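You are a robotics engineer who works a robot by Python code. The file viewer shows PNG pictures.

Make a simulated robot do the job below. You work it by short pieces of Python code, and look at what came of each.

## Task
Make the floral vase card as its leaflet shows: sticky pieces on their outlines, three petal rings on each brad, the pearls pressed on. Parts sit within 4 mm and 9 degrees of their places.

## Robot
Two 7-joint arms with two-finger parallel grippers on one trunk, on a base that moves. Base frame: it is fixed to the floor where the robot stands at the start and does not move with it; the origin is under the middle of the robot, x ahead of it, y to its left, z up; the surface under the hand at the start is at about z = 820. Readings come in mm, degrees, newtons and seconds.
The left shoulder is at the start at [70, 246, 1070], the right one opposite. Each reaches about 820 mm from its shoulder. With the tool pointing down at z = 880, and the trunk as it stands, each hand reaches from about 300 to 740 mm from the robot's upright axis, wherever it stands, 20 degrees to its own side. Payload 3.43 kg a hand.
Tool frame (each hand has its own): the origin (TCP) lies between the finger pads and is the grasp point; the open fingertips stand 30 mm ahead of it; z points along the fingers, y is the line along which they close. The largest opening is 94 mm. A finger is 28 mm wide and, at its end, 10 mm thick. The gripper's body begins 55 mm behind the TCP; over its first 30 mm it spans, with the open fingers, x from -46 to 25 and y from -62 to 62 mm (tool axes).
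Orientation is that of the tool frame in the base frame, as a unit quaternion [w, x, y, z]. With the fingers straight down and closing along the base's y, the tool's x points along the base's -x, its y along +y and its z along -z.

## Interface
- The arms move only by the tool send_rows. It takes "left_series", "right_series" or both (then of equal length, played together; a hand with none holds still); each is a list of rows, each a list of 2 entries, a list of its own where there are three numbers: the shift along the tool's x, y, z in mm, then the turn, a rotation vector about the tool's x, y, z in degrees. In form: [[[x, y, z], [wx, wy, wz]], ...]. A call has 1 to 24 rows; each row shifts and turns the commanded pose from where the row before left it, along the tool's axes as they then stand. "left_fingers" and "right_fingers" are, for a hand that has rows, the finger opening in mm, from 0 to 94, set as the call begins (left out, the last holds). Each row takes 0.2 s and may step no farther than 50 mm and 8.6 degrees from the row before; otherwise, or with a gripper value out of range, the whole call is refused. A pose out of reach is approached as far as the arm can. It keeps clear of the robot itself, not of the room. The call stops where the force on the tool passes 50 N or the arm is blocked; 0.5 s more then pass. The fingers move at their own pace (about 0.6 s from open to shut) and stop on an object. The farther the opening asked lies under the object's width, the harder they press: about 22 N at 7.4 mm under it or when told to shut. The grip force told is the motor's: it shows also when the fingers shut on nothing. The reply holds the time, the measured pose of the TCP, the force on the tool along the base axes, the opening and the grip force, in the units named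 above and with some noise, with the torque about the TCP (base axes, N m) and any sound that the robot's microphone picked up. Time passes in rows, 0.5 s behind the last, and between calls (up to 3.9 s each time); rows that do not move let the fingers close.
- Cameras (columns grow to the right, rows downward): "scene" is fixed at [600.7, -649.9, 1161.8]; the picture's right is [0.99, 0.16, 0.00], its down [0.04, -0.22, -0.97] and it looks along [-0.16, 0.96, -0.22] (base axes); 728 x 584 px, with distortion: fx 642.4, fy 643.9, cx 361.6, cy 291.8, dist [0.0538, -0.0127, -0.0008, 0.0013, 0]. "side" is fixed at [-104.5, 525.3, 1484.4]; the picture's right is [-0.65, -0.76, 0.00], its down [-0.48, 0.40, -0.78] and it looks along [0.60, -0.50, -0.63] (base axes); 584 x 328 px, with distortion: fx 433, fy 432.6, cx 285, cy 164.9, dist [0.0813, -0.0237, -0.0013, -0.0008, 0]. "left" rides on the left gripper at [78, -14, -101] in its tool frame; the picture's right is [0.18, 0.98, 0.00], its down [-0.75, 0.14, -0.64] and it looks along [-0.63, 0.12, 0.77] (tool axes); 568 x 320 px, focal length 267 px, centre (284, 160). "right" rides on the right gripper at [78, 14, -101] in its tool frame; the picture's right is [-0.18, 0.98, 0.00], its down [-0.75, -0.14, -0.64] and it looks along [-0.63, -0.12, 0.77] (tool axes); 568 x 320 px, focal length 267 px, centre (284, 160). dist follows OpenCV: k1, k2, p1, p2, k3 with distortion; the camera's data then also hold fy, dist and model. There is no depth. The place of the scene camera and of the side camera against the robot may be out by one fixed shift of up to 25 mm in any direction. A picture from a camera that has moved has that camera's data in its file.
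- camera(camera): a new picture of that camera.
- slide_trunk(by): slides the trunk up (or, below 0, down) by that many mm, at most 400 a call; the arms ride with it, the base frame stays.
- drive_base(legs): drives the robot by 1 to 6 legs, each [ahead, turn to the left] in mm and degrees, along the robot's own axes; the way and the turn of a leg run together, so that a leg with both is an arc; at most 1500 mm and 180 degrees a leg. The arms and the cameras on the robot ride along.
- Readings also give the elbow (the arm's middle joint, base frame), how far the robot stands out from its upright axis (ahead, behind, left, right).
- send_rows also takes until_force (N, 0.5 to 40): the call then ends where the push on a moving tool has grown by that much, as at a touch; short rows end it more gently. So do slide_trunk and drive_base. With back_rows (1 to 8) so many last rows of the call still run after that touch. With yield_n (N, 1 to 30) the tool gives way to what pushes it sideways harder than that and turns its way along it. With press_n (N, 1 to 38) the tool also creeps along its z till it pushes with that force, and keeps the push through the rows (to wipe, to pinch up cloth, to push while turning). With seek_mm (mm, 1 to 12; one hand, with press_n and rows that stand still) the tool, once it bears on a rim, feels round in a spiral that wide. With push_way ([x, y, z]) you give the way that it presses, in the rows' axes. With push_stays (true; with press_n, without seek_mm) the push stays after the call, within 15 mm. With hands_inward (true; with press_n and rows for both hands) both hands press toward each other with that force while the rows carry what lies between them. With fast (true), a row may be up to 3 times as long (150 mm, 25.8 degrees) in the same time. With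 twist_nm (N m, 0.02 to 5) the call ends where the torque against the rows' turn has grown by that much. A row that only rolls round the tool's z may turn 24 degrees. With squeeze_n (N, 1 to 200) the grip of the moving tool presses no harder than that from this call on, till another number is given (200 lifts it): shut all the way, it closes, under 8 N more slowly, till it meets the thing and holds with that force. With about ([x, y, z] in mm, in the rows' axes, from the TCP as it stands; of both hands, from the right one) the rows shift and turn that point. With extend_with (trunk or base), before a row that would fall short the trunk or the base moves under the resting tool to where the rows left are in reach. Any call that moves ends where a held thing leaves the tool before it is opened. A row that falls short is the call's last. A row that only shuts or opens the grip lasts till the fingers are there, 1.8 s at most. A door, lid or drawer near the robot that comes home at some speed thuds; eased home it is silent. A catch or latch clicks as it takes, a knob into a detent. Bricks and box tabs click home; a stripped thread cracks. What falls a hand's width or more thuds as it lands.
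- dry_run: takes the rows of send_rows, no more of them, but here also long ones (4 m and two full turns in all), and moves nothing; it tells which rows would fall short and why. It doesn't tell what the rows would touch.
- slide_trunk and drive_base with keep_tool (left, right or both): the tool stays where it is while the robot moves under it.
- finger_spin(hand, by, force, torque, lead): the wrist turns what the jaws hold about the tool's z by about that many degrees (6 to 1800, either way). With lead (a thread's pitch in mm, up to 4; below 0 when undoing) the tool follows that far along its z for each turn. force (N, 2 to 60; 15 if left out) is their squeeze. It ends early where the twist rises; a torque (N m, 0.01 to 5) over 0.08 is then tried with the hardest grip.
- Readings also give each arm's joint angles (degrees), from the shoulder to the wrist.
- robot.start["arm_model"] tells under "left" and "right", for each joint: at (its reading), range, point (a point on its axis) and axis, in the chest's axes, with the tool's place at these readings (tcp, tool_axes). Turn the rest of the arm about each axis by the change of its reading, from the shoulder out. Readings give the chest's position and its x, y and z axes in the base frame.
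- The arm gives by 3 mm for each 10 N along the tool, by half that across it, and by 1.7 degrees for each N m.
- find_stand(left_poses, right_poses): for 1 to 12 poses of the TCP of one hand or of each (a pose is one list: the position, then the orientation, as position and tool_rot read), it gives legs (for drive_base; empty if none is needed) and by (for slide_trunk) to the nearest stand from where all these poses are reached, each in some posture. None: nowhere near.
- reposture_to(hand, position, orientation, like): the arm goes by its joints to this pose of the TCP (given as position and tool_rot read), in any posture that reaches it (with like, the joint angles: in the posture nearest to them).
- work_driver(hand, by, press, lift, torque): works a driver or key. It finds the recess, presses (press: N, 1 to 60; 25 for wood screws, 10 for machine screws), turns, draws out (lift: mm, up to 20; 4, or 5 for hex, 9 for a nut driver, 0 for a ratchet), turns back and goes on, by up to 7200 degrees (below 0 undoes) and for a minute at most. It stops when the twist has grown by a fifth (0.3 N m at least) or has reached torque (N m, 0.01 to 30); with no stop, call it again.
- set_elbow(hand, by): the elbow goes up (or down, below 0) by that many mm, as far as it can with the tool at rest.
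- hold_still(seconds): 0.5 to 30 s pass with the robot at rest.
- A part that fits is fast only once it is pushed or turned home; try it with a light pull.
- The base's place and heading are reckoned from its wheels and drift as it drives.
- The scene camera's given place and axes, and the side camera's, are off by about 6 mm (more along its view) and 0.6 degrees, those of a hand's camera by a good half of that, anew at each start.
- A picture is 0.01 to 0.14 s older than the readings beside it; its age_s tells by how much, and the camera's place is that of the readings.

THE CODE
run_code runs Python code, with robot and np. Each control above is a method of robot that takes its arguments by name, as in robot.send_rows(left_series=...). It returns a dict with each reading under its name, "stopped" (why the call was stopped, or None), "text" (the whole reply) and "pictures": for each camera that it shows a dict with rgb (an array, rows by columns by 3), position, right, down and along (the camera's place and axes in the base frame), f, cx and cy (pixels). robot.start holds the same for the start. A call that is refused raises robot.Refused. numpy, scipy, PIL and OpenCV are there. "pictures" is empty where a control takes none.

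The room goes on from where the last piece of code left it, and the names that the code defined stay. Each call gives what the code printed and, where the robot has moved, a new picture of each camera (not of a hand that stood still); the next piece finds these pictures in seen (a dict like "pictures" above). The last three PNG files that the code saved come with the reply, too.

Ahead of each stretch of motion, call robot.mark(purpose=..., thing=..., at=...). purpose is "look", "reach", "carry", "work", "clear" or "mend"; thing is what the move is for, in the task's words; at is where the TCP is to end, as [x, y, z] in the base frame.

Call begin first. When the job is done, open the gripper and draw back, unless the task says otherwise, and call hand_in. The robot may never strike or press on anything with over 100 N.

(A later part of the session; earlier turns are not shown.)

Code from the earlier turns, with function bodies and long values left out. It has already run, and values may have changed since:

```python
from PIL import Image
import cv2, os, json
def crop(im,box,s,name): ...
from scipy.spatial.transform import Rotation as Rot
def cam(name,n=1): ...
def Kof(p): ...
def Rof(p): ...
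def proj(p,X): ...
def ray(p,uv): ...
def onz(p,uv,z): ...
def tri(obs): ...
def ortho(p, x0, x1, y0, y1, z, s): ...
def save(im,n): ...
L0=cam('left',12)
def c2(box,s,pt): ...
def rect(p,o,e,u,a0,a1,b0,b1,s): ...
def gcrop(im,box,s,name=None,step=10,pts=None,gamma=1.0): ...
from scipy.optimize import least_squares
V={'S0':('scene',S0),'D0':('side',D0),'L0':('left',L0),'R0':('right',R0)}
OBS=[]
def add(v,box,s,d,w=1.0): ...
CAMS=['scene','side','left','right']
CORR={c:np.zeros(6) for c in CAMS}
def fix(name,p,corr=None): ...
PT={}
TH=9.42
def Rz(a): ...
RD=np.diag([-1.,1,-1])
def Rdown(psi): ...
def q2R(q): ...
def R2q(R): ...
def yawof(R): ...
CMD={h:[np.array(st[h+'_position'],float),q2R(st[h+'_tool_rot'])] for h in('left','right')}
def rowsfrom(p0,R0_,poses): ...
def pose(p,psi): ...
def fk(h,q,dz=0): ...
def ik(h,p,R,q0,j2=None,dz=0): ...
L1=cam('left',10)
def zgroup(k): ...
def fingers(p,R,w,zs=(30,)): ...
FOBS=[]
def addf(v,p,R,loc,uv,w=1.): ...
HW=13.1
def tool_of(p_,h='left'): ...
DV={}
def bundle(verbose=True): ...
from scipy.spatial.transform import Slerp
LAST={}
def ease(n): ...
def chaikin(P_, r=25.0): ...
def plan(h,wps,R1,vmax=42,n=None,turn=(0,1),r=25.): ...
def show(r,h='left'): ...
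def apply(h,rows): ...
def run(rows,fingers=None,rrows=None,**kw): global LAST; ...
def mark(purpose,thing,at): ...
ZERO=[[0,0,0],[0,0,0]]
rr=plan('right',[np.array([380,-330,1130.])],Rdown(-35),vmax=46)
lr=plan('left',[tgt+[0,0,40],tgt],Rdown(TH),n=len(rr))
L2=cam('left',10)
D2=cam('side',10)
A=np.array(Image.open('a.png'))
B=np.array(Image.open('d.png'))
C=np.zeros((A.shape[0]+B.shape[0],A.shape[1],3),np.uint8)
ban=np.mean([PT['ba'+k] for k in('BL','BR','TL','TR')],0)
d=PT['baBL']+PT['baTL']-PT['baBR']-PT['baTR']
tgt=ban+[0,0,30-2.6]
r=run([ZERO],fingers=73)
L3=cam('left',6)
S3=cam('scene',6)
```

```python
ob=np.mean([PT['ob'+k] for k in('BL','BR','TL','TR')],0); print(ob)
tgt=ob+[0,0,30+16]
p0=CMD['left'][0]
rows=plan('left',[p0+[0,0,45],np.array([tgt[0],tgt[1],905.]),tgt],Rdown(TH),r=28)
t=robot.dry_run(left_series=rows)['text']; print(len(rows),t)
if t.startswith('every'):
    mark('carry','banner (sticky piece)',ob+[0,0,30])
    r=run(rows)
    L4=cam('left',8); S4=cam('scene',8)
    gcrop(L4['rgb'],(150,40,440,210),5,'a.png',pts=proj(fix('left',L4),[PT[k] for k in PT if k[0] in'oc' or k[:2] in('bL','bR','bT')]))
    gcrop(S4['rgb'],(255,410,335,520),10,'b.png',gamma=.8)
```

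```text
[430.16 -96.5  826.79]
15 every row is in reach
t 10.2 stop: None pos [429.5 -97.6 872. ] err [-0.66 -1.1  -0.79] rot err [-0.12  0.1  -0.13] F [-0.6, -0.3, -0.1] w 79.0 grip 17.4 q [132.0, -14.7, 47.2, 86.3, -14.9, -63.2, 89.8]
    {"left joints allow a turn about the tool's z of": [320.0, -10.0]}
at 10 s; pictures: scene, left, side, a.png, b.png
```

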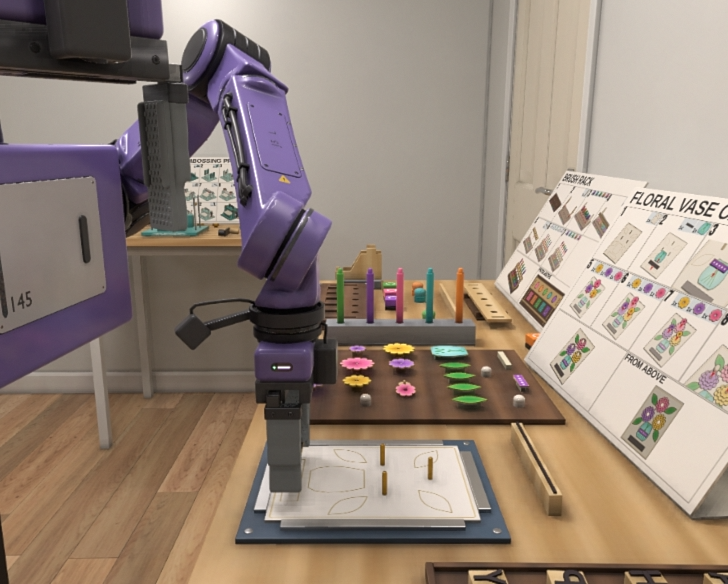

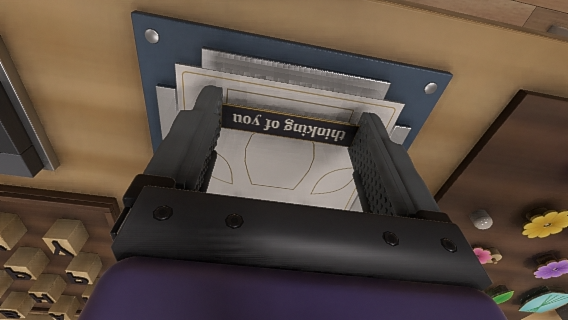

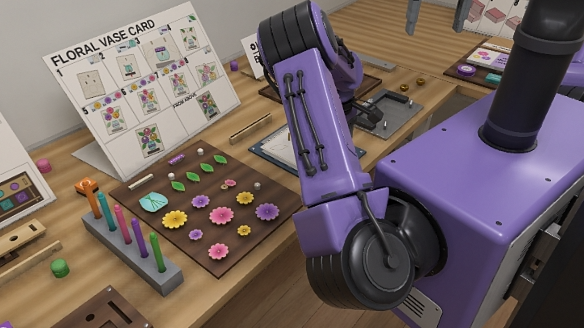

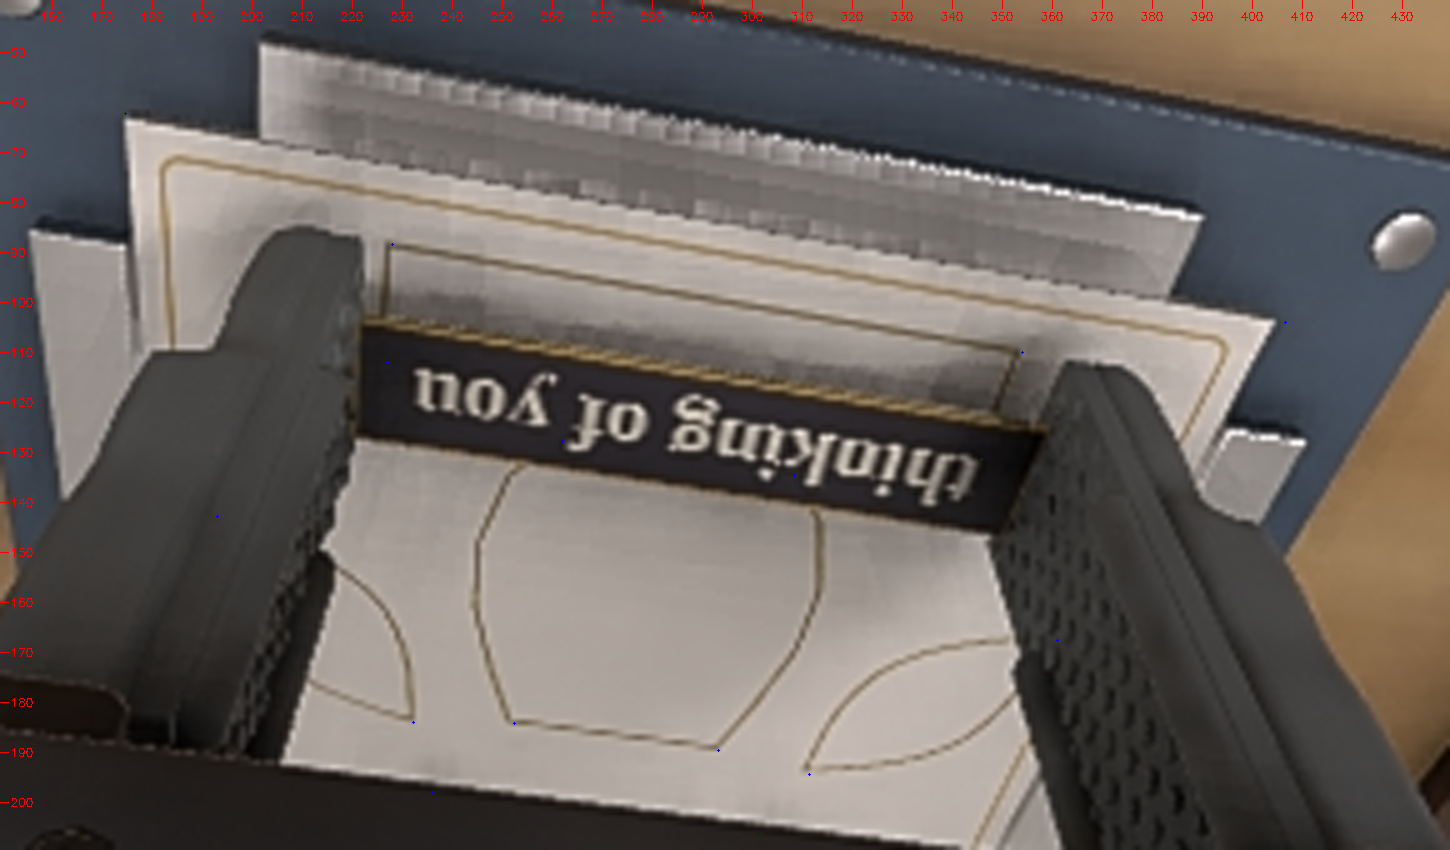

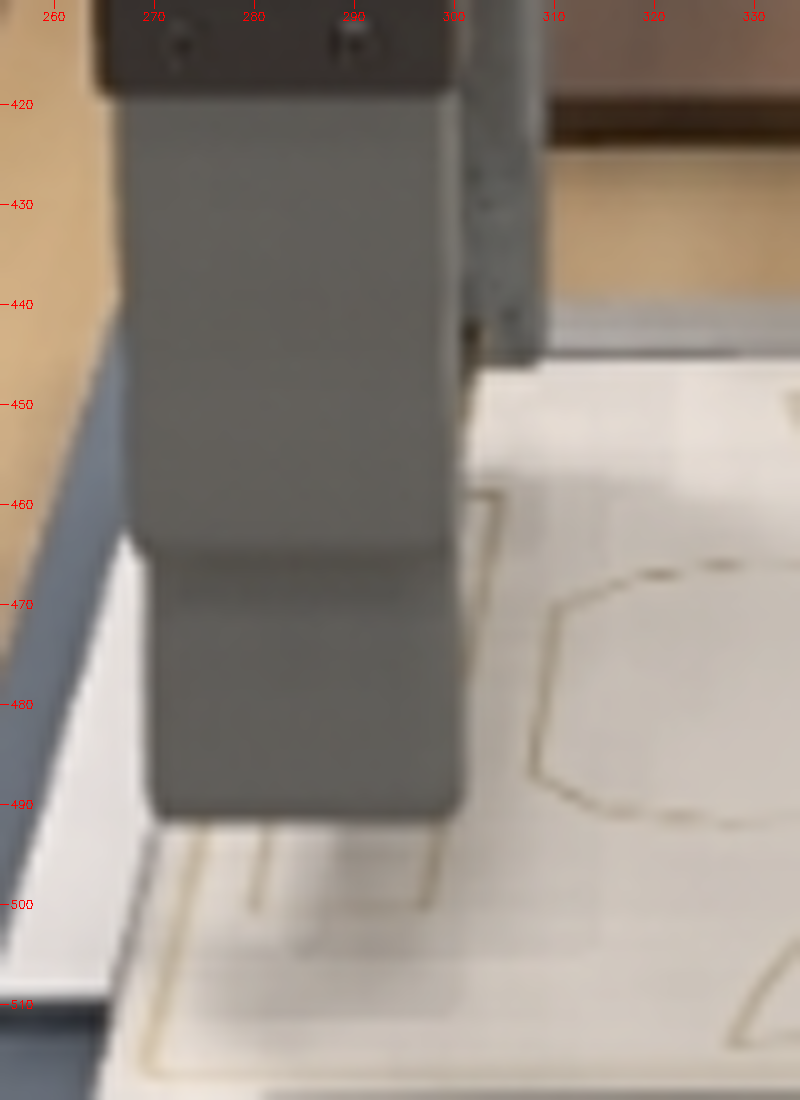

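```python
def toolcam(p_=None):
    # corrected left camera in the tool frame
    return TC
pl=np.array(r['left_position']); Rl=q2R(r['left_tool_rot'])
nom=dict(position=np.array([78,-14,-101.]),right=np.array([.18,.98,0]),down=np.array([-.75,.14,-.64]),along=np.array([-.63,.12,.77]),f=267.2,cx=284.,cy=160.)
print('cam in tool',Rl.T@(L4['position']-pl),(Rof(L4)@Rl).round(4))
Rs=np.mean([Rof(L4)@Rl,Rof(L1)@q2R([0.0,-0.081,0.997,0.002]),Rof(L0)@RD],0); print(Rs.round(4)*100)
print(RD.T@(L0['position']-np.array(robot.start['left_position'])), q2R([0.0,-0.081,0.997,0.002]).T@(L1['position']-np.array([588.9,261.4,999.2])))
gcrop(L3['rgb'],(205,80,245,135),16,'a.png',gamma=.5)
gcrop(L3['rgb'],(335,105,375,160),16,'b.png',gamma=.5)
gcrop(S4['rgb'],(292,432,316,462),30,'c.png',gamma=.7)
A=[np.array(Image.open(n)) for n in('a.png','b.png','c.png')]
for n in('b.png','c.png'): os.remove(n)
save(np.hstack([a[:880] for a in A]),'a.png')
print(proj(fix('scene',S4),[pl+Rl@np.array([-13.1,39.5,30]),pl+Rl@np.array([-6.7,39.5,27]),pl+Rl@np.array([-6.7,39.5,25])]))
```

```text
cam in tool [  76.64  -13.93 -101.31] [[ 0.19  0.98  0.  ]
 [-0.75  0.14 -0.64]
 [-0.63  0.12  0.77]]
[[ 18.53  98.27   0.07]
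 [-75.37  14.26 -64.15]
 [-63.05  11.83  76.71]]
[ 75.6 -14.4 -99.4] [  74.82  -14.31 -101.38]
[[308.35 446.17]
 [302.15 443.51]
 [302.11 441.72]]
at 10 s; pictures: a.png
```

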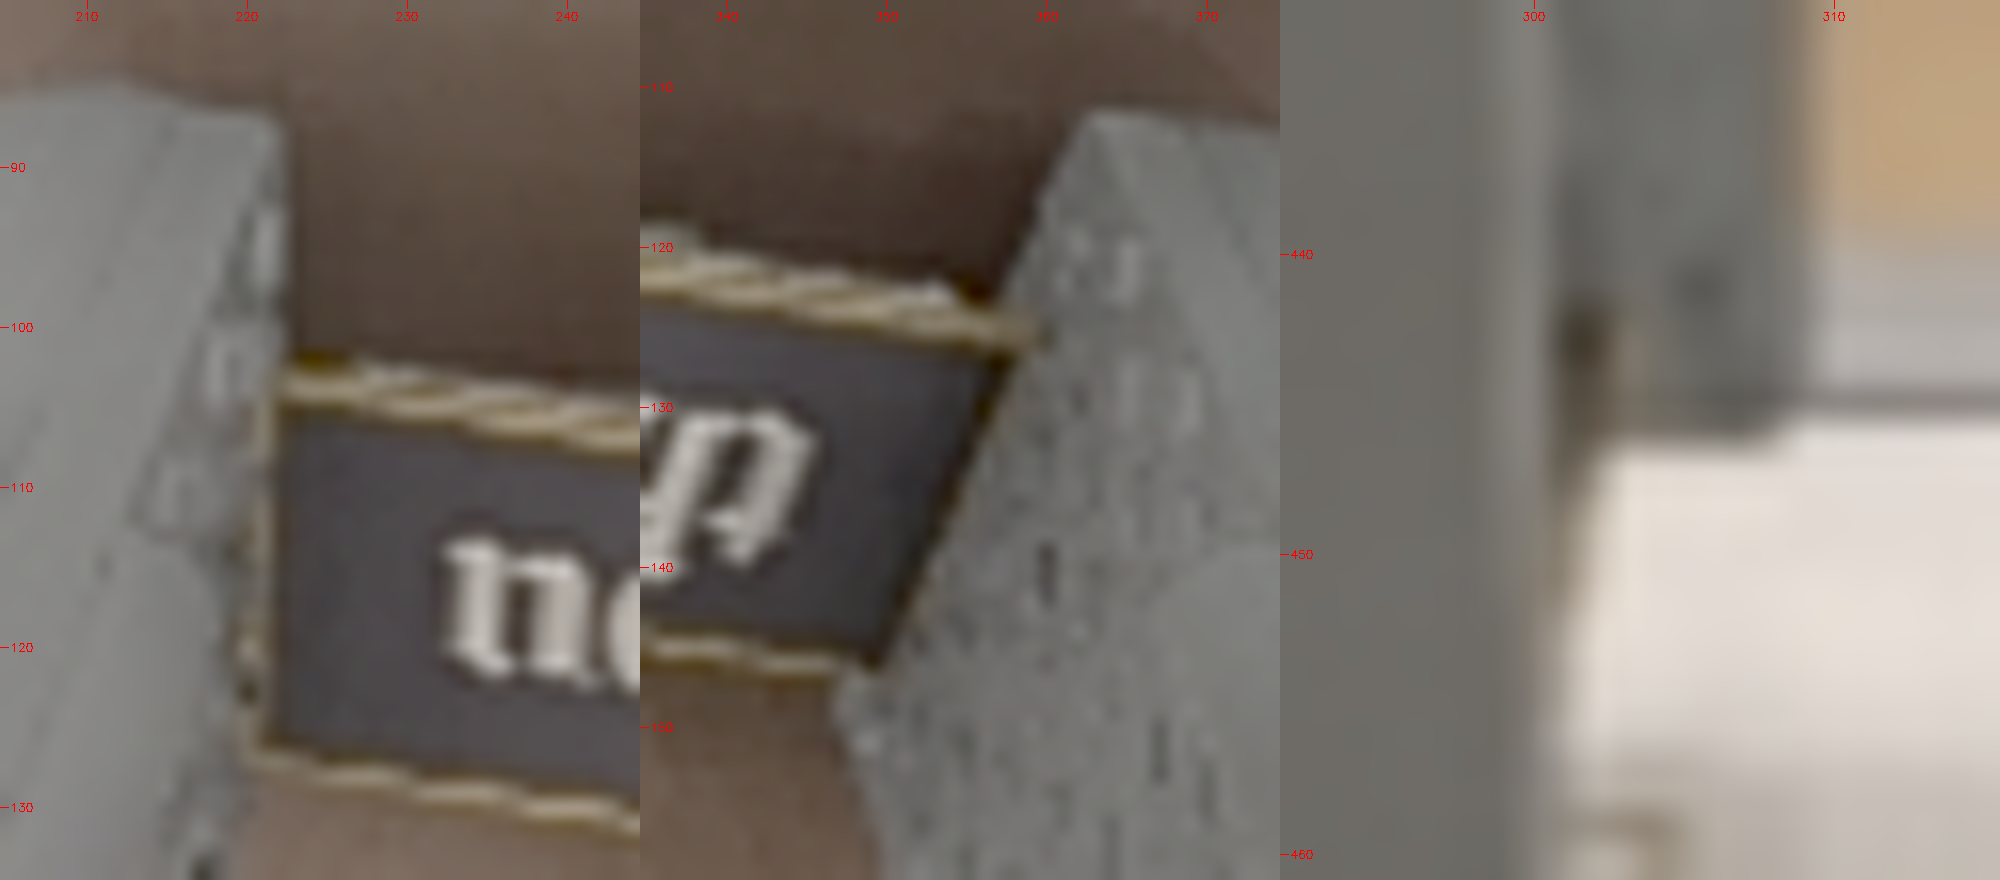

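```python
for i in range(4):
    p_=robot.camera(camera='left')['pictures']['left']; print(p_['position'],p_['along']*100,p_['age_s'])
print(seen['left']['position'], r['pictures'].keys())
Rn=Rs; 
TCn=dict(position=np.array([75.7,-14.2,-100.7]),right=Rn[0],down=Rn[1],along=Rn[2],f=267.2,cx=284.,cy=160.)
TC=fix('left',TCn)
print(proj(TC,[[13.1,39.5,30],[-13.1,39.5,30],[13.1,-39.5,30]]))
for z in(25,26,27,28):
    print(z,onz(TC,[(349.8,146.7),(359.9,125.3),(220.5,103.6),(220,127.3)],z).ravel())
print(L2['position'],L3['position'],L4['position'])
```

```text
[ 356.3 -123.5  973.5] [ 60.22  21.67 -76.84] 0.048
[ 356.3 -123.5  973.5] [ 60.22  21.67 -76.84] 0.048
[ 356.3 -123.5  973.5] [ 60.22  21.67 -76.84] 0.048
[ 356.3 -123.5  973.5] [ 60.22  21.67 -76.84] 0.048
[ 356.3 -123.5  973.5] dict_keys([])
[[361.98 113.55]
 [346.7  149.06]
 [222.96  89.6 ]]
25 [ -7.5   38.57  25.     8.18  38.99  25.     7.27 -39.71  25.    -8.04 -39.44  25.  ]
26 [ -8.18  39.01  26.     7.61  39.44  26.     6.7  -39.86  26.    -8.74 -39.6   26.  ]
27 [ -8.87  39.46  27.     7.05  39.89  27.     6.12 -40.02  27.    -9.43 -39.75  27.  ]
28 [ -9.56  39.9   28.     6.48  40.34  28.     5.55 -40.18  28.   -10.12 -39.91  28.  ]
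[580.1 259.  984.4] [578.8 259.6 965.9] [ 356.3 -123.5  973.5]
at 10 s; pictures: none, as the robot has not moved
```

```python
gcrop(L3['rgb'],(50,70,160,125),12,'a.png',gamma=.6,pts=proj(fix('left',L3),[PT[k] for k in PT if k[:2]=='ri']))
gcrop(L3['rgb'],(315,20,425,60),12,'b.png',gamma=.6,pts=proj(fix('left',L3),[PT[k] for k in PT if k[:1]=='v']))
A=[np.array(Image.open(n)) for n in('a.png','b.png')]; os.remove('b.png'); save(np.vstack(A),'a.png')
gcrop(L4['rgb'],(165,55,420,200),7,'b.png',gamma=.8)
```

```text
at 10 s; pictures: a.png, b.png
```

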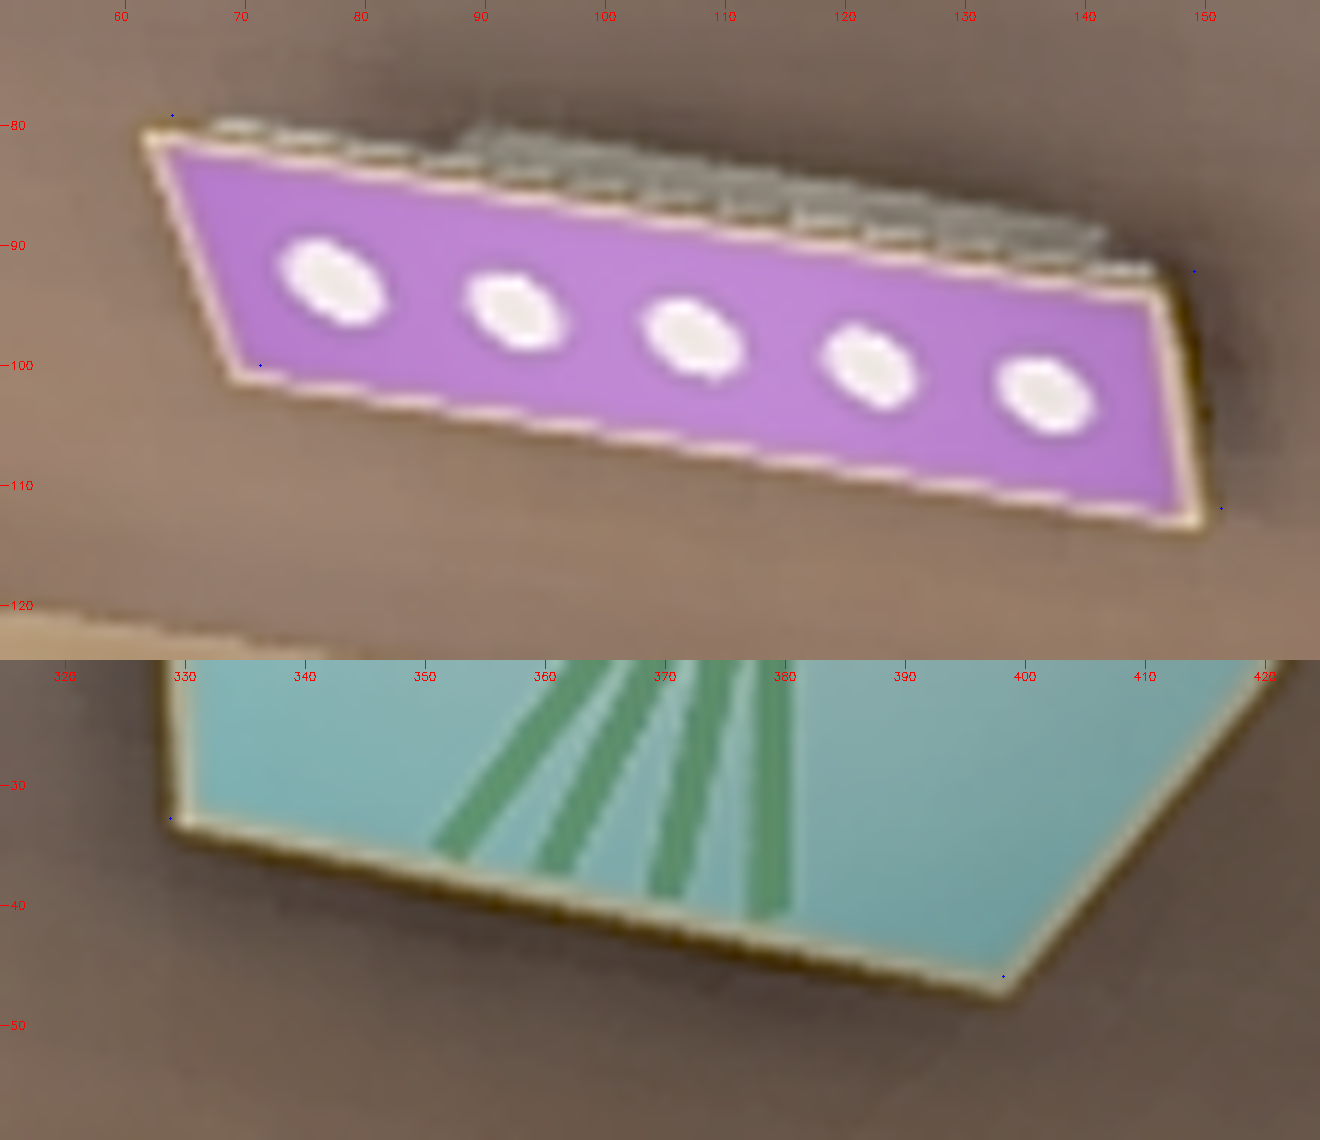

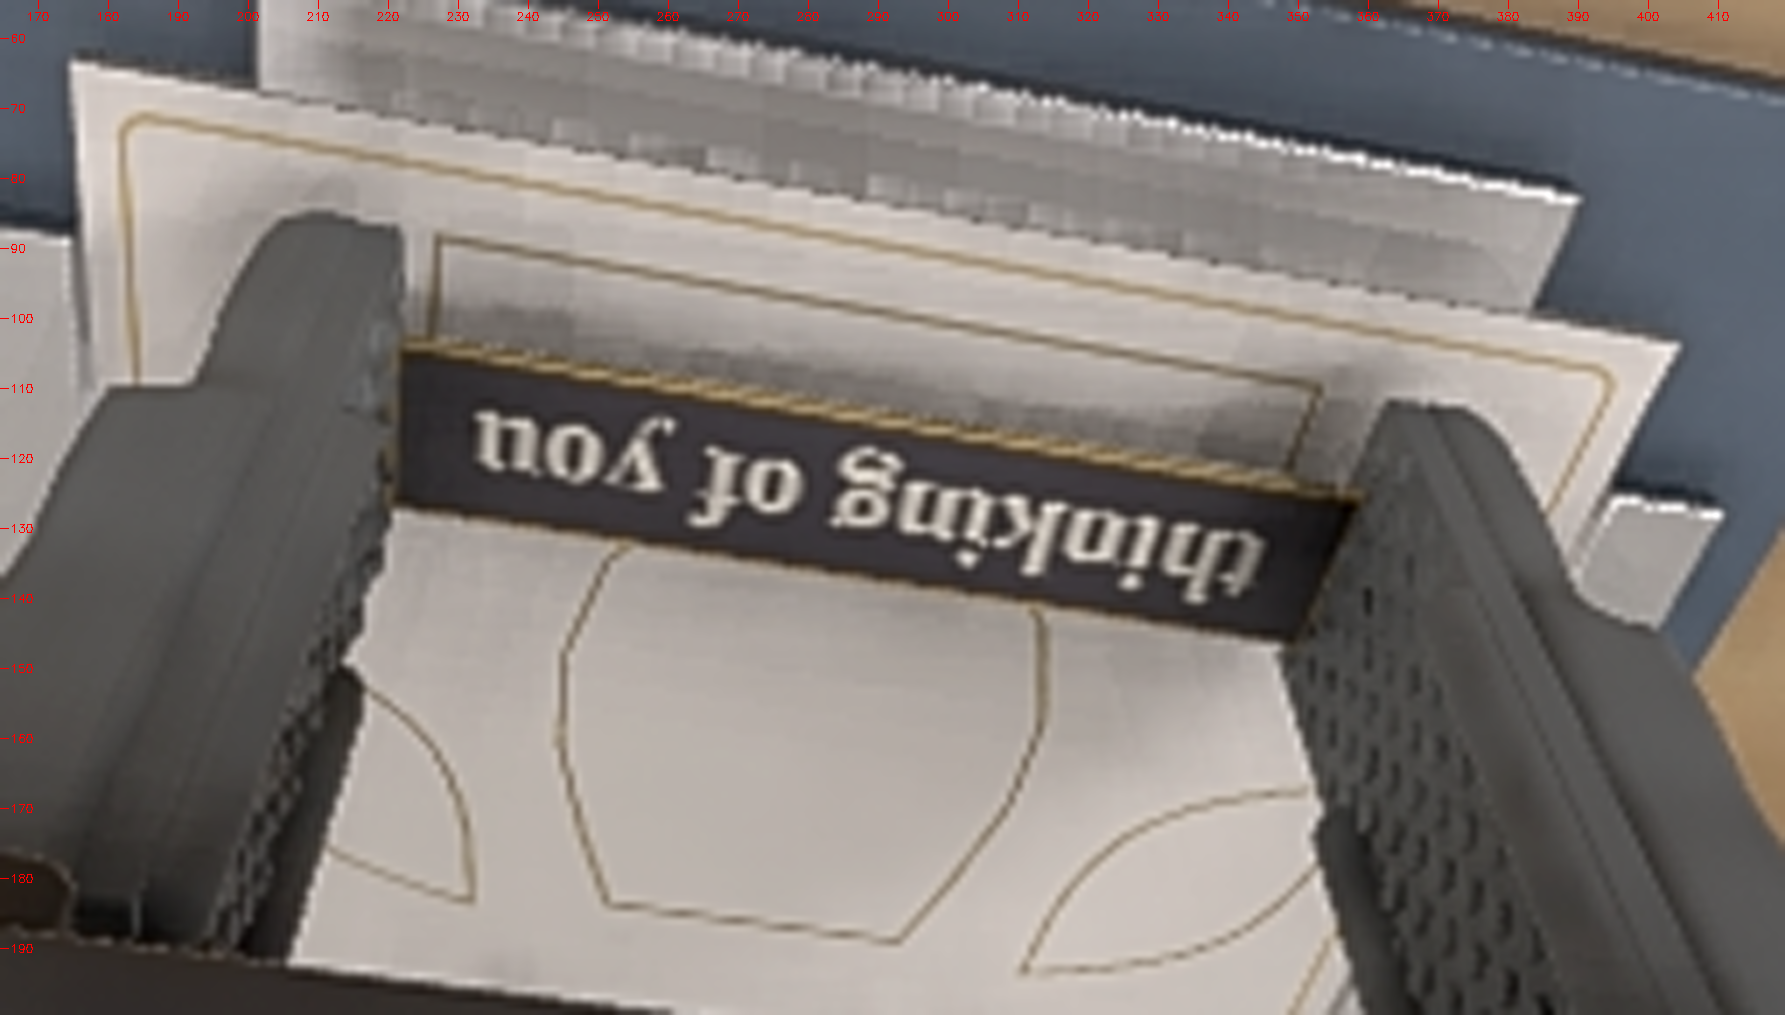

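```python
OFF=np.array([76.6,-14.4,-100.8]); Rn=Rof(TCn)
TCn=dict(position=OFF.copy(),right=Rn[0],down=Rn[1],along=Rn[2],f=267.2,cx=284.,cy=160.)
def fuse(p_,cmd,Rc,rd):
    Rcam=Rof(p_).T@Rn   # tool orientation from camera data
    Rt=Rot.from_matrix([Rcam,Rc]).mean().as_matrix()
    pt=(np.array(cmd)*1.5+np.array(rd)+(p_['position']-Rcam@OFF))/3.5
    q=dict(p_); q['raw']=p_['position']; q['position']=pt+Rt@OFF; q['right'],q['down'],q['along']=Rn@Rt.T; q['tool']=(pt,Rt); return q
V['L0']=('left',fuse(L0,[390,395.2,1071.6],RD,[390,395.2,1071.6]))
V['L1']=('left',fuse(L1,[590,262,1000],Rdown(TH),[588.9,261.4,999.2]))
V['L2']=('left',fuse(L2,[652.72,285.98,885],Rdown(TH),[652.8,285.7,884.6]))
V['L3']=('left',fuse(L3,[652.45,286.13,863.52],Rdown(TH),[653.25,286.4,863.0]))
V['L4']=('left',fuse(L4,[430.16,-96.5,872.79],Rdown(TH),[429.5,-97.6,872]))
V['TC']=('left',TCn)
add('L3',(50,70),12,dict(riBR=(139,131),riTR=(232,385),riBL=(1165,289),riTL=(1205,532)))
add('L3',(315,20),12,dict(vTR=(172,170),vTL=(1005,337)))
add('L4',(165,55),7,dict(cBR=(69,60),cBL=(1681,343),obBR=(439,236),obBL=(1322,387),ovTR=(607,904),ovTL=(899,942),oBRi=(473,902),oBLi=(1024,972)))
FOBS=[o for o in FOBS if o[0]!='L1']
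I3=np.eye(3); O3=np.zeros(3)
for loc,uv,w in [((HW,47,30),c2((150,70),6,(1351,265)),.5),((-HW,47,30),c2((150,70),6,(1253,481)),.5),((HW,-47,30),c2((150,70),6,(353,91)),.5),((-HW,-47,30),(208.2,127.5),.2),
                 ((HW,39.5,30),(362.5,111.4),.5),((-HW,39.5,30),(346.5,148.6),.5),((HW,-39.5,30),(222.3,86.8),.5)]:
    addf('TC',O3,I3,loc,uv,w)
V['S4']=('scene',S4); pt,Rt=V['L4'][1]['tool']
addf('S4',pt,Rt,(-HW,39.5,30),(308.7,446.4),.5)
import inspect
SIGV=[.1,.1,.1,.5,.5,.5]
def bundle(verbose=True):
    keys=sorted({o[1] for o in OBS}); 
    xyk=lambda k: k[:2] if k in('bT0','bL0','bR0','bT1','bL1','bR1') else k
    xk=sorted({xyk(k) for k in keys}); zk=sorted({zgroup(k) for k in keys})
    hv=[v for v in V if V[v][0] in('left','right') and any(o[0]==v for o in OBS)]
    for k in keys:
        if k not in PT:
            o=[o for o in OBS if o[1]==k][0]; PT[k]=onz(fix(*V[o[0]]),o[2],835)[0]
    x0=np.r_[np.concatenate([CORR[c] for c in CAMS]),np.concatenate([DV.get(v,np.zeros(6)) for v in hv]),np.concatenate([PT[[k for k in keys if xyk(k)==q][0]][:2] for q in xk]),[PT[[k for k in keys if zgroup(k)==q][0]][2] for q in zk]]
    n0=24+6*len(hv); n1=n0+2*len(xk)
    ix=np.array([xk.index(xyk(o[1])) for o in OBS]); iz=np.array([zk.index(zgroup(o[1])) for o in OBS])
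    UV=np.array([o[2] for o in OBS]); Wt=np.array([o[3] for o in OBS]); vi={v:np.array([i for i,o in enumerate(OBS) if o[0]==v],int) for v in V}
    sig={'scene':[.6]*3+[14]*3,'side':[.6]*3+[14]*3,'left':[.4]*3+[3,3,5],'right':[.4]*3+[3,3,5]}
    def f(x,raw=False):
        X=np.c_[x[n0:n1].reshape(-1,2)[ix],x[n1:][iz]]; r=np.zeros((len(OBS),2)); rf=[]
        for v,(cn,p) in V.items():
            if len(vi[v])==0: continue
            c=x[6*CAMS.index(cn):6*CAMS.index(cn)+6].copy()
            if v in hv: c=c+x[24+6*hv.index(v):30+6*hv.index(v)]
            r[vi[v]]=proj(fix(cn,p,c),X[vi[v]])-UV[vi[v]]
        fc={v:fix(V[v][0],V[v][1],x[6*CAMS.index(V[v][0]):6*CAMS.index(V[v][0])+6]) for v in {o[0] for o in FOBS}}
        rf=np.array([proj(fc[v],X_)[0]-uv for v,X_,uv,w in FOBS])
        if raw: return r,rf
        return np.r_[(r*Wt[:,None]).ravel()/.3,(rf*np.array([o[3] for o in FOBS])[:,None]).ravel()/.3,np.concatenate([x[6*i:6*i+6]/sig[c] for i,c in enumerate(CAMS)]),(x[24:n0].reshape(-1,6)/SIGV).ravel()]
    s=least_squares(f,x0,loss='soft_l1',f_scale=2); x=s.x
    for i,c in enumerate(CAMS): CORR[c]=x[6*i:6*i+6]
    for j,v in enumerate(hv): DV[v]=x[24+6*j:30+6*j]
    for k in keys: PT[k]=np.r_[x[n0:n1].reshape(-1,2)[xk.index(xyk(k))],x[n1+zk.index(zgroup(k))]]
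    r,rf=f(x,True)
    global TC; TC=fix('left',TCn)
    if verbose:
        for c in CAMS: print(c,np.round(CORR[c],2))
        for j,v in enumerate(hv): print(v,np.round(x[24+6*j:30+6*j],2))
        print({v:round(float(np.sqrt((r[vi[v]]**2).mean())),2) for v in V if len(vi[v])})
        print('big',[(o[0],o[1],np.round(q,1)) for o,q in zip(OBS,r) if np.abs(q).max()>1.0])
        print('fing',[(o[0],q) for o,q in zip(FOBS,np.round(rf,1).tolist())])
        print({z:round(float(x[n1+i]),1) for i,z in enumerate(zk)})
    return s
s=bundle()
def vfix(v): return fix(V[v][0],V[v][1],CORR[V[v][0]]+DV.get(v,np.zeros(6)))
def toolpose(cp):
    R=Rof(cp).T@Rof(TC); return cp['position']-R@TC['position'],R
for v in('L1','L2','L3','L4'): p_,R_=toolpose(vfix(v)); print(v,p_,yawof(R_))
for z in(26,27): print(z,onz(TC,[(349.8,146.7),(359.9,125.3),(220.5,103.6),(220,127.3)],z).ravel())
ob=np.mean([PT['ob'+k] for k in('BL','BR','TL','TR')],0); print(ob)
```

```text
scene [ 0.27  0.06 -0.07 -9.27 10.18 -1.52]
side [ 0.27  0.02 -0.2  16.31 10.97  0.8 ]
left [ 0.21 -0.18 -0.15 -4.03 -1.36 -6.84]
right [ 0.1   0.14 -0.27 -0.99 -2.36  7.26]
L0 [ 0.02 -0.01  0.05 -0.22  0.19 -0.35]
R0 [ 0.06  0.   -0.02  0.03  0.42 -0.78]
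L1 [-0.02 -0.   -0.02  0.03 -0.08 -0.37]
L2 [-0.01 -0.01 -0.06 -0.1  -0.31  0.42]
L3 [-0.08 -0.02 -0.    0.32 -0.7  -0.58]
L4 [-0.03 -0.02 -0.03  0.19 -0.51 -1.18]
{'S0': 0.2, 'D0': 0.2, 'L0': 0.16, 'R0': 0.19, 'L1': 0.13, 'L2': 0.12, 'L3': 0.16, 'L4': 0.12}
big []
fing [('S1', [-0.8, -0.3]), ('S1', [-1.4, -0.2]), ('S1', [-0.1, -0.1]), ('R0', [0.5, 0.5]), ('R0', [0.1, -1.0]), ('R0', [-0.2, 0.5]), ('R0', [-0.5, -0.8]), ('TC', [-0.6, 0.2]), ('TC', [-0.6, -0.6]), ('TC', [0.5, 1.0]), ('TC', [0.3, -1.1]), ('TC', [-0.6, 0.4]), ('TC', [0.2, -1.2]), ('TC', [0.7, 1.4]), ('S4', [-0.8, -0.5])]
{'PiS': 833.4, 'ba': 836.9, 'brad': 850.4, 'card': 827.3, 'leaf': 837.2, 'ri': 837.1, 'ring': 839.0, 'screw': 824.5, 'tray': 825.6, 'vase': 837.8}
L1 [589.52 261.7  999.9 ] 9.337817072802766
L2 [652.94 285.81 883.96] 9.25384809731442
L3 [651.47 286.17 863.71] 9.288381676780645
L4 [428.56 -97.21 873.03] 9.351910978206467
26 [ -9.4   39.47  26.     6.51  39.91  26.     5.81 -39.89  26.    -9.7  -39.64  26.  ]
27 [-10.09  39.92  27.     5.94  40.37  27.     5.24 -40.04  27.   -10.4  -39.79  27.  ]
[430.97 -96.2  827.33]
at 10 s; pictures: none, as the robot has not moved
```

```python
def down(steps,dxy=(0,0)):
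    R=CMD['left'][1]; rows=[]
    for i,s_ in enumerate(steps):
        d=np.array([0,0,-s_],float)
        if i==0: d[:2]=dxy
        rows.append([[float(a) for a in R.T@d],[0,0,0]])
    return rows
mark('carry','banner (sticky piece)',[430.6,-95.8,857.3])
r=run(down([4,4,3,2,1,1,1,1,1,.5],(0.5,0.7)),until_force=6)
print(r['text'][:900])
L5=cam('left',8); S5=cam('scene',8)
gcrop(L5['rgb'],(165,55,420,200),6,'a.png',gamma=.8)
gcrop(S5['rgb'],(255,430,335,520),10,'b.png',gamma=.8)
```

```text
t 12.7 stop: stopped in row 10 (left hand): the force on the tool changed by as much as was asked; the commanded pose now lies on the row's line, as far along as the tool got pos [430.6 -94.9 859.6] err [-0.06  0.9   5.31] rot err [-0.11 -0.01 -0.13] F [-1.0, 0.7, 0.1] w 79.0 grip 17.1 q [130.7, -15.4, 46.0, 86.2, -15.8, -61.4, 89.2]
    {"left joints allow a turn about the tool's z of": [310.0, -10.0], 'stopped in row 10 (left hand)': "the force on the tool changed by as much as was asked; the commanded pose now lies on the row's line, as far along as the tool got"}
t: 12.7
left_position: [430.6, -94.9, 859.6]
left_tool_rot: [0.0, -0.081, 0.997, -0.001]
left_force: [-1.0, 0.7, 0.1]
left_torque: [0.02, 0.02, 0.0]
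left_gripper_width: 79.0
left_finger_force: 17.1
left_joint angles: [130.7, -15.4, 46.0, 86.2, -15.8, -61.4, 89.2]
left_elbow: [290.3, 147.2, 1233.1]
right_position: [379.7, -329.0, 1131.6]
right_tool_rot: [0.002, 0.3, 0.954, 0.0]
right_force: [-0.4, 0.6, -0.3]
right_torque: [0.0, -0.02, -0.02]
right_gripper_width: 94.0
right_finger_force: 0.0
right_joint angles: [163.8, 67.5, 49.9, 110.3, 68.1, 141.6, -160.9]
right_elbow: [124.2, -504.2, 1190.8]
left joints allow a turn about the tool's z of: [310.0, -10.0]
trunk travel left (down, up): [-650.0, 190.0]
robot x, y, heading: [-1.3, 1.5, -0.0]
stands out: [486.0, 272.0, 313.0, 581.0]
chest position: [-0.4, 1.0, 1070.6]
chest axes: [[1.0, 0.0, 0.0], [0.0, 1.0, 0.0002], [0.0, -0.0002, 1.0]]
stop
at 13 s; pictures: scene, left, side, a.png, b.png
```

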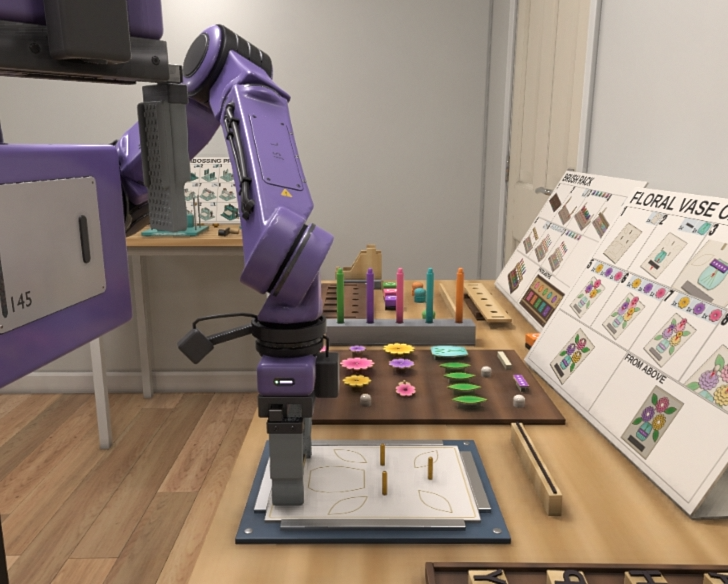

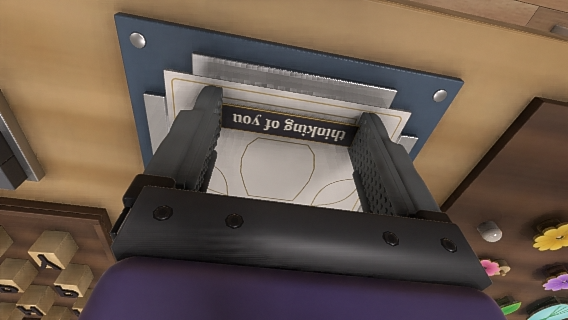

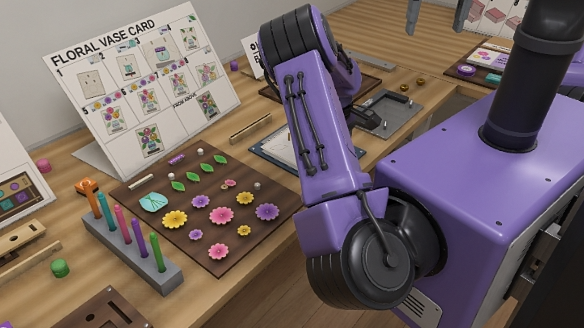

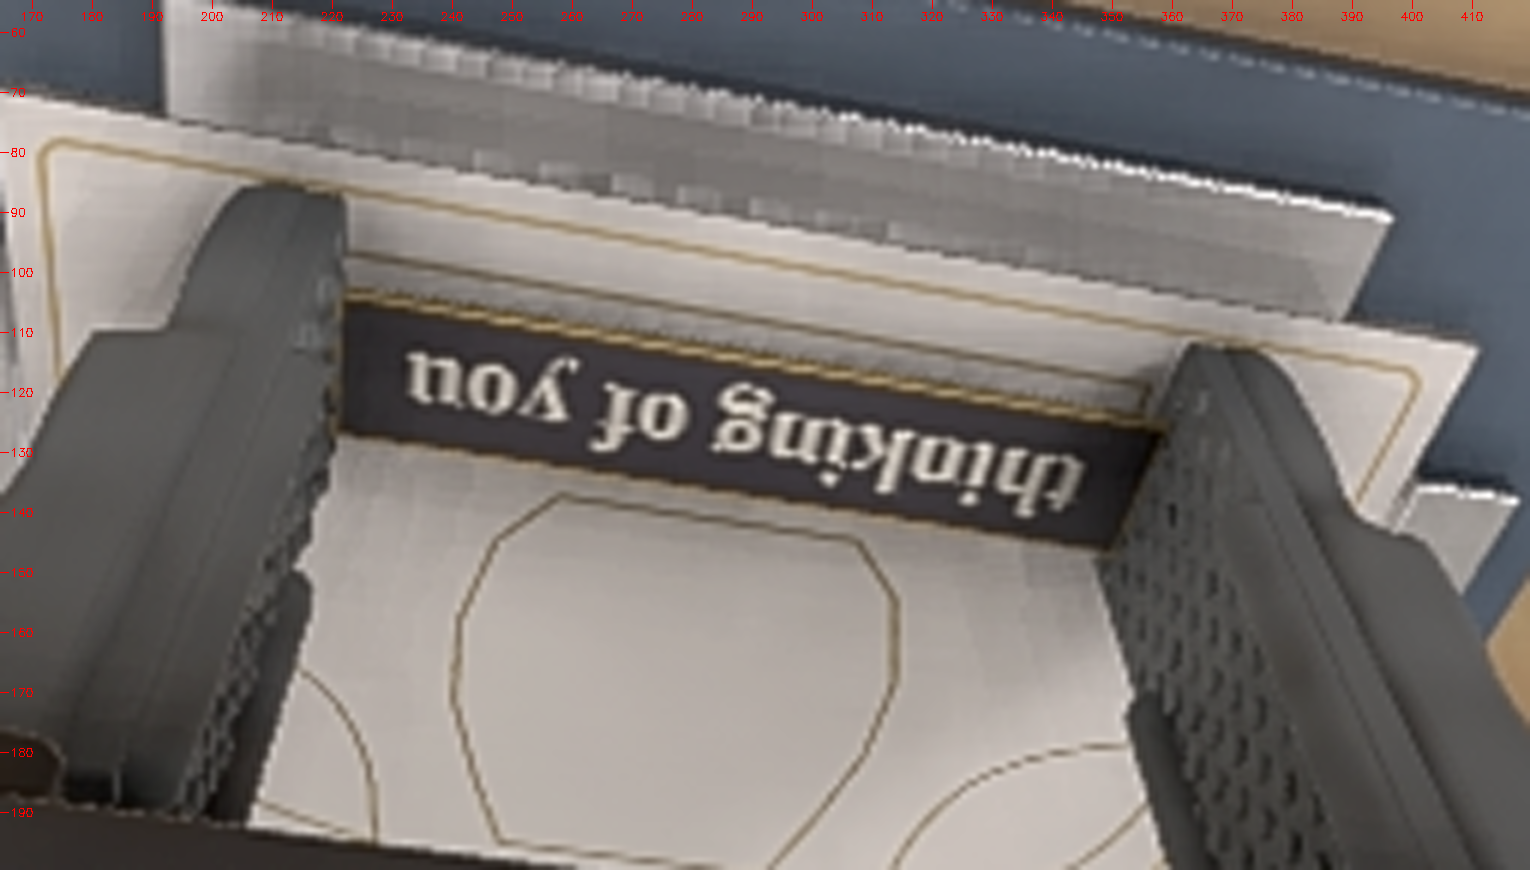

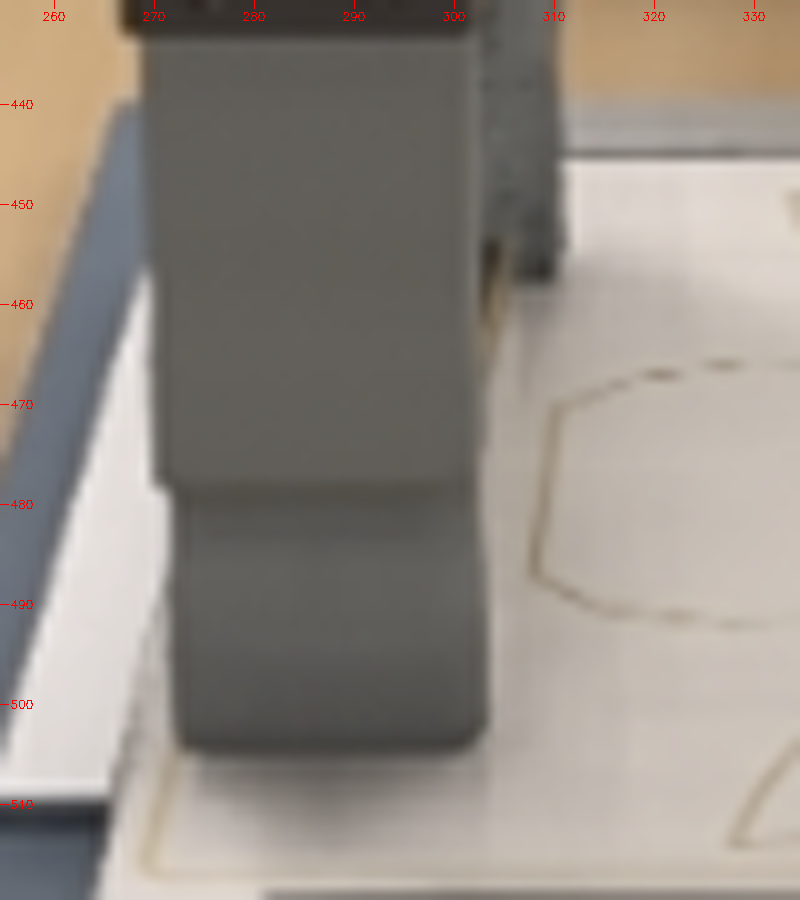

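```python
CMD['left'][0]=np.array([430.66,-95.8,859.7])
mark('carry','banner (sticky piece)',[430.3,-95.9,857.8])
r=run(down([1.9],(-0.4,-0.1)))
mark('work','banner (sticky piece)',[430.3,-95.9,861])
r=run([ZERO]+down([-5,-5]),fingers=85)
L6=cam('left',6)
gcrop(L6['rgb'],(165,55,420,200),6,'a.png',gamma=.8,pts=proj(fix('left',fuse(L6,*CMD['left'],r['left_position'])),[PT[k]+[0,0,3.3] for k in PT if k[:2]=='ob']))
```

```text
t 13.4 stop: None pos [430.6 -94.9 859.5] err [0.34 1.   1.7 ] rot err [ 0.    0.   -0.13] F [-0.6, 0.2, 4.1] w 79.0 grip 17.3 q [129.9, -14.9, 46.7, 86.1, -17.3, -62.0, 90.3]
    {"left joints allow a turn about the tool's z of": [310.0, -10.0]}
t 15.1 stop: None pos [430.5 -96.1 864.7] err [ 0.24 -0.2  -3.1 ] rot err [-0.11 -0.01 -0.13] F [-0.5, 1.0, 0.8] w 85.3 grip 0.1 q [130.7, -14.4, 47.2, 86.5, -16.7, -62.6, 90.4]
    {"left joints allow a turn about the tool's z of": [310.0, -10.0]}
at 15 s; pictures: scene, left, side, a.png
```

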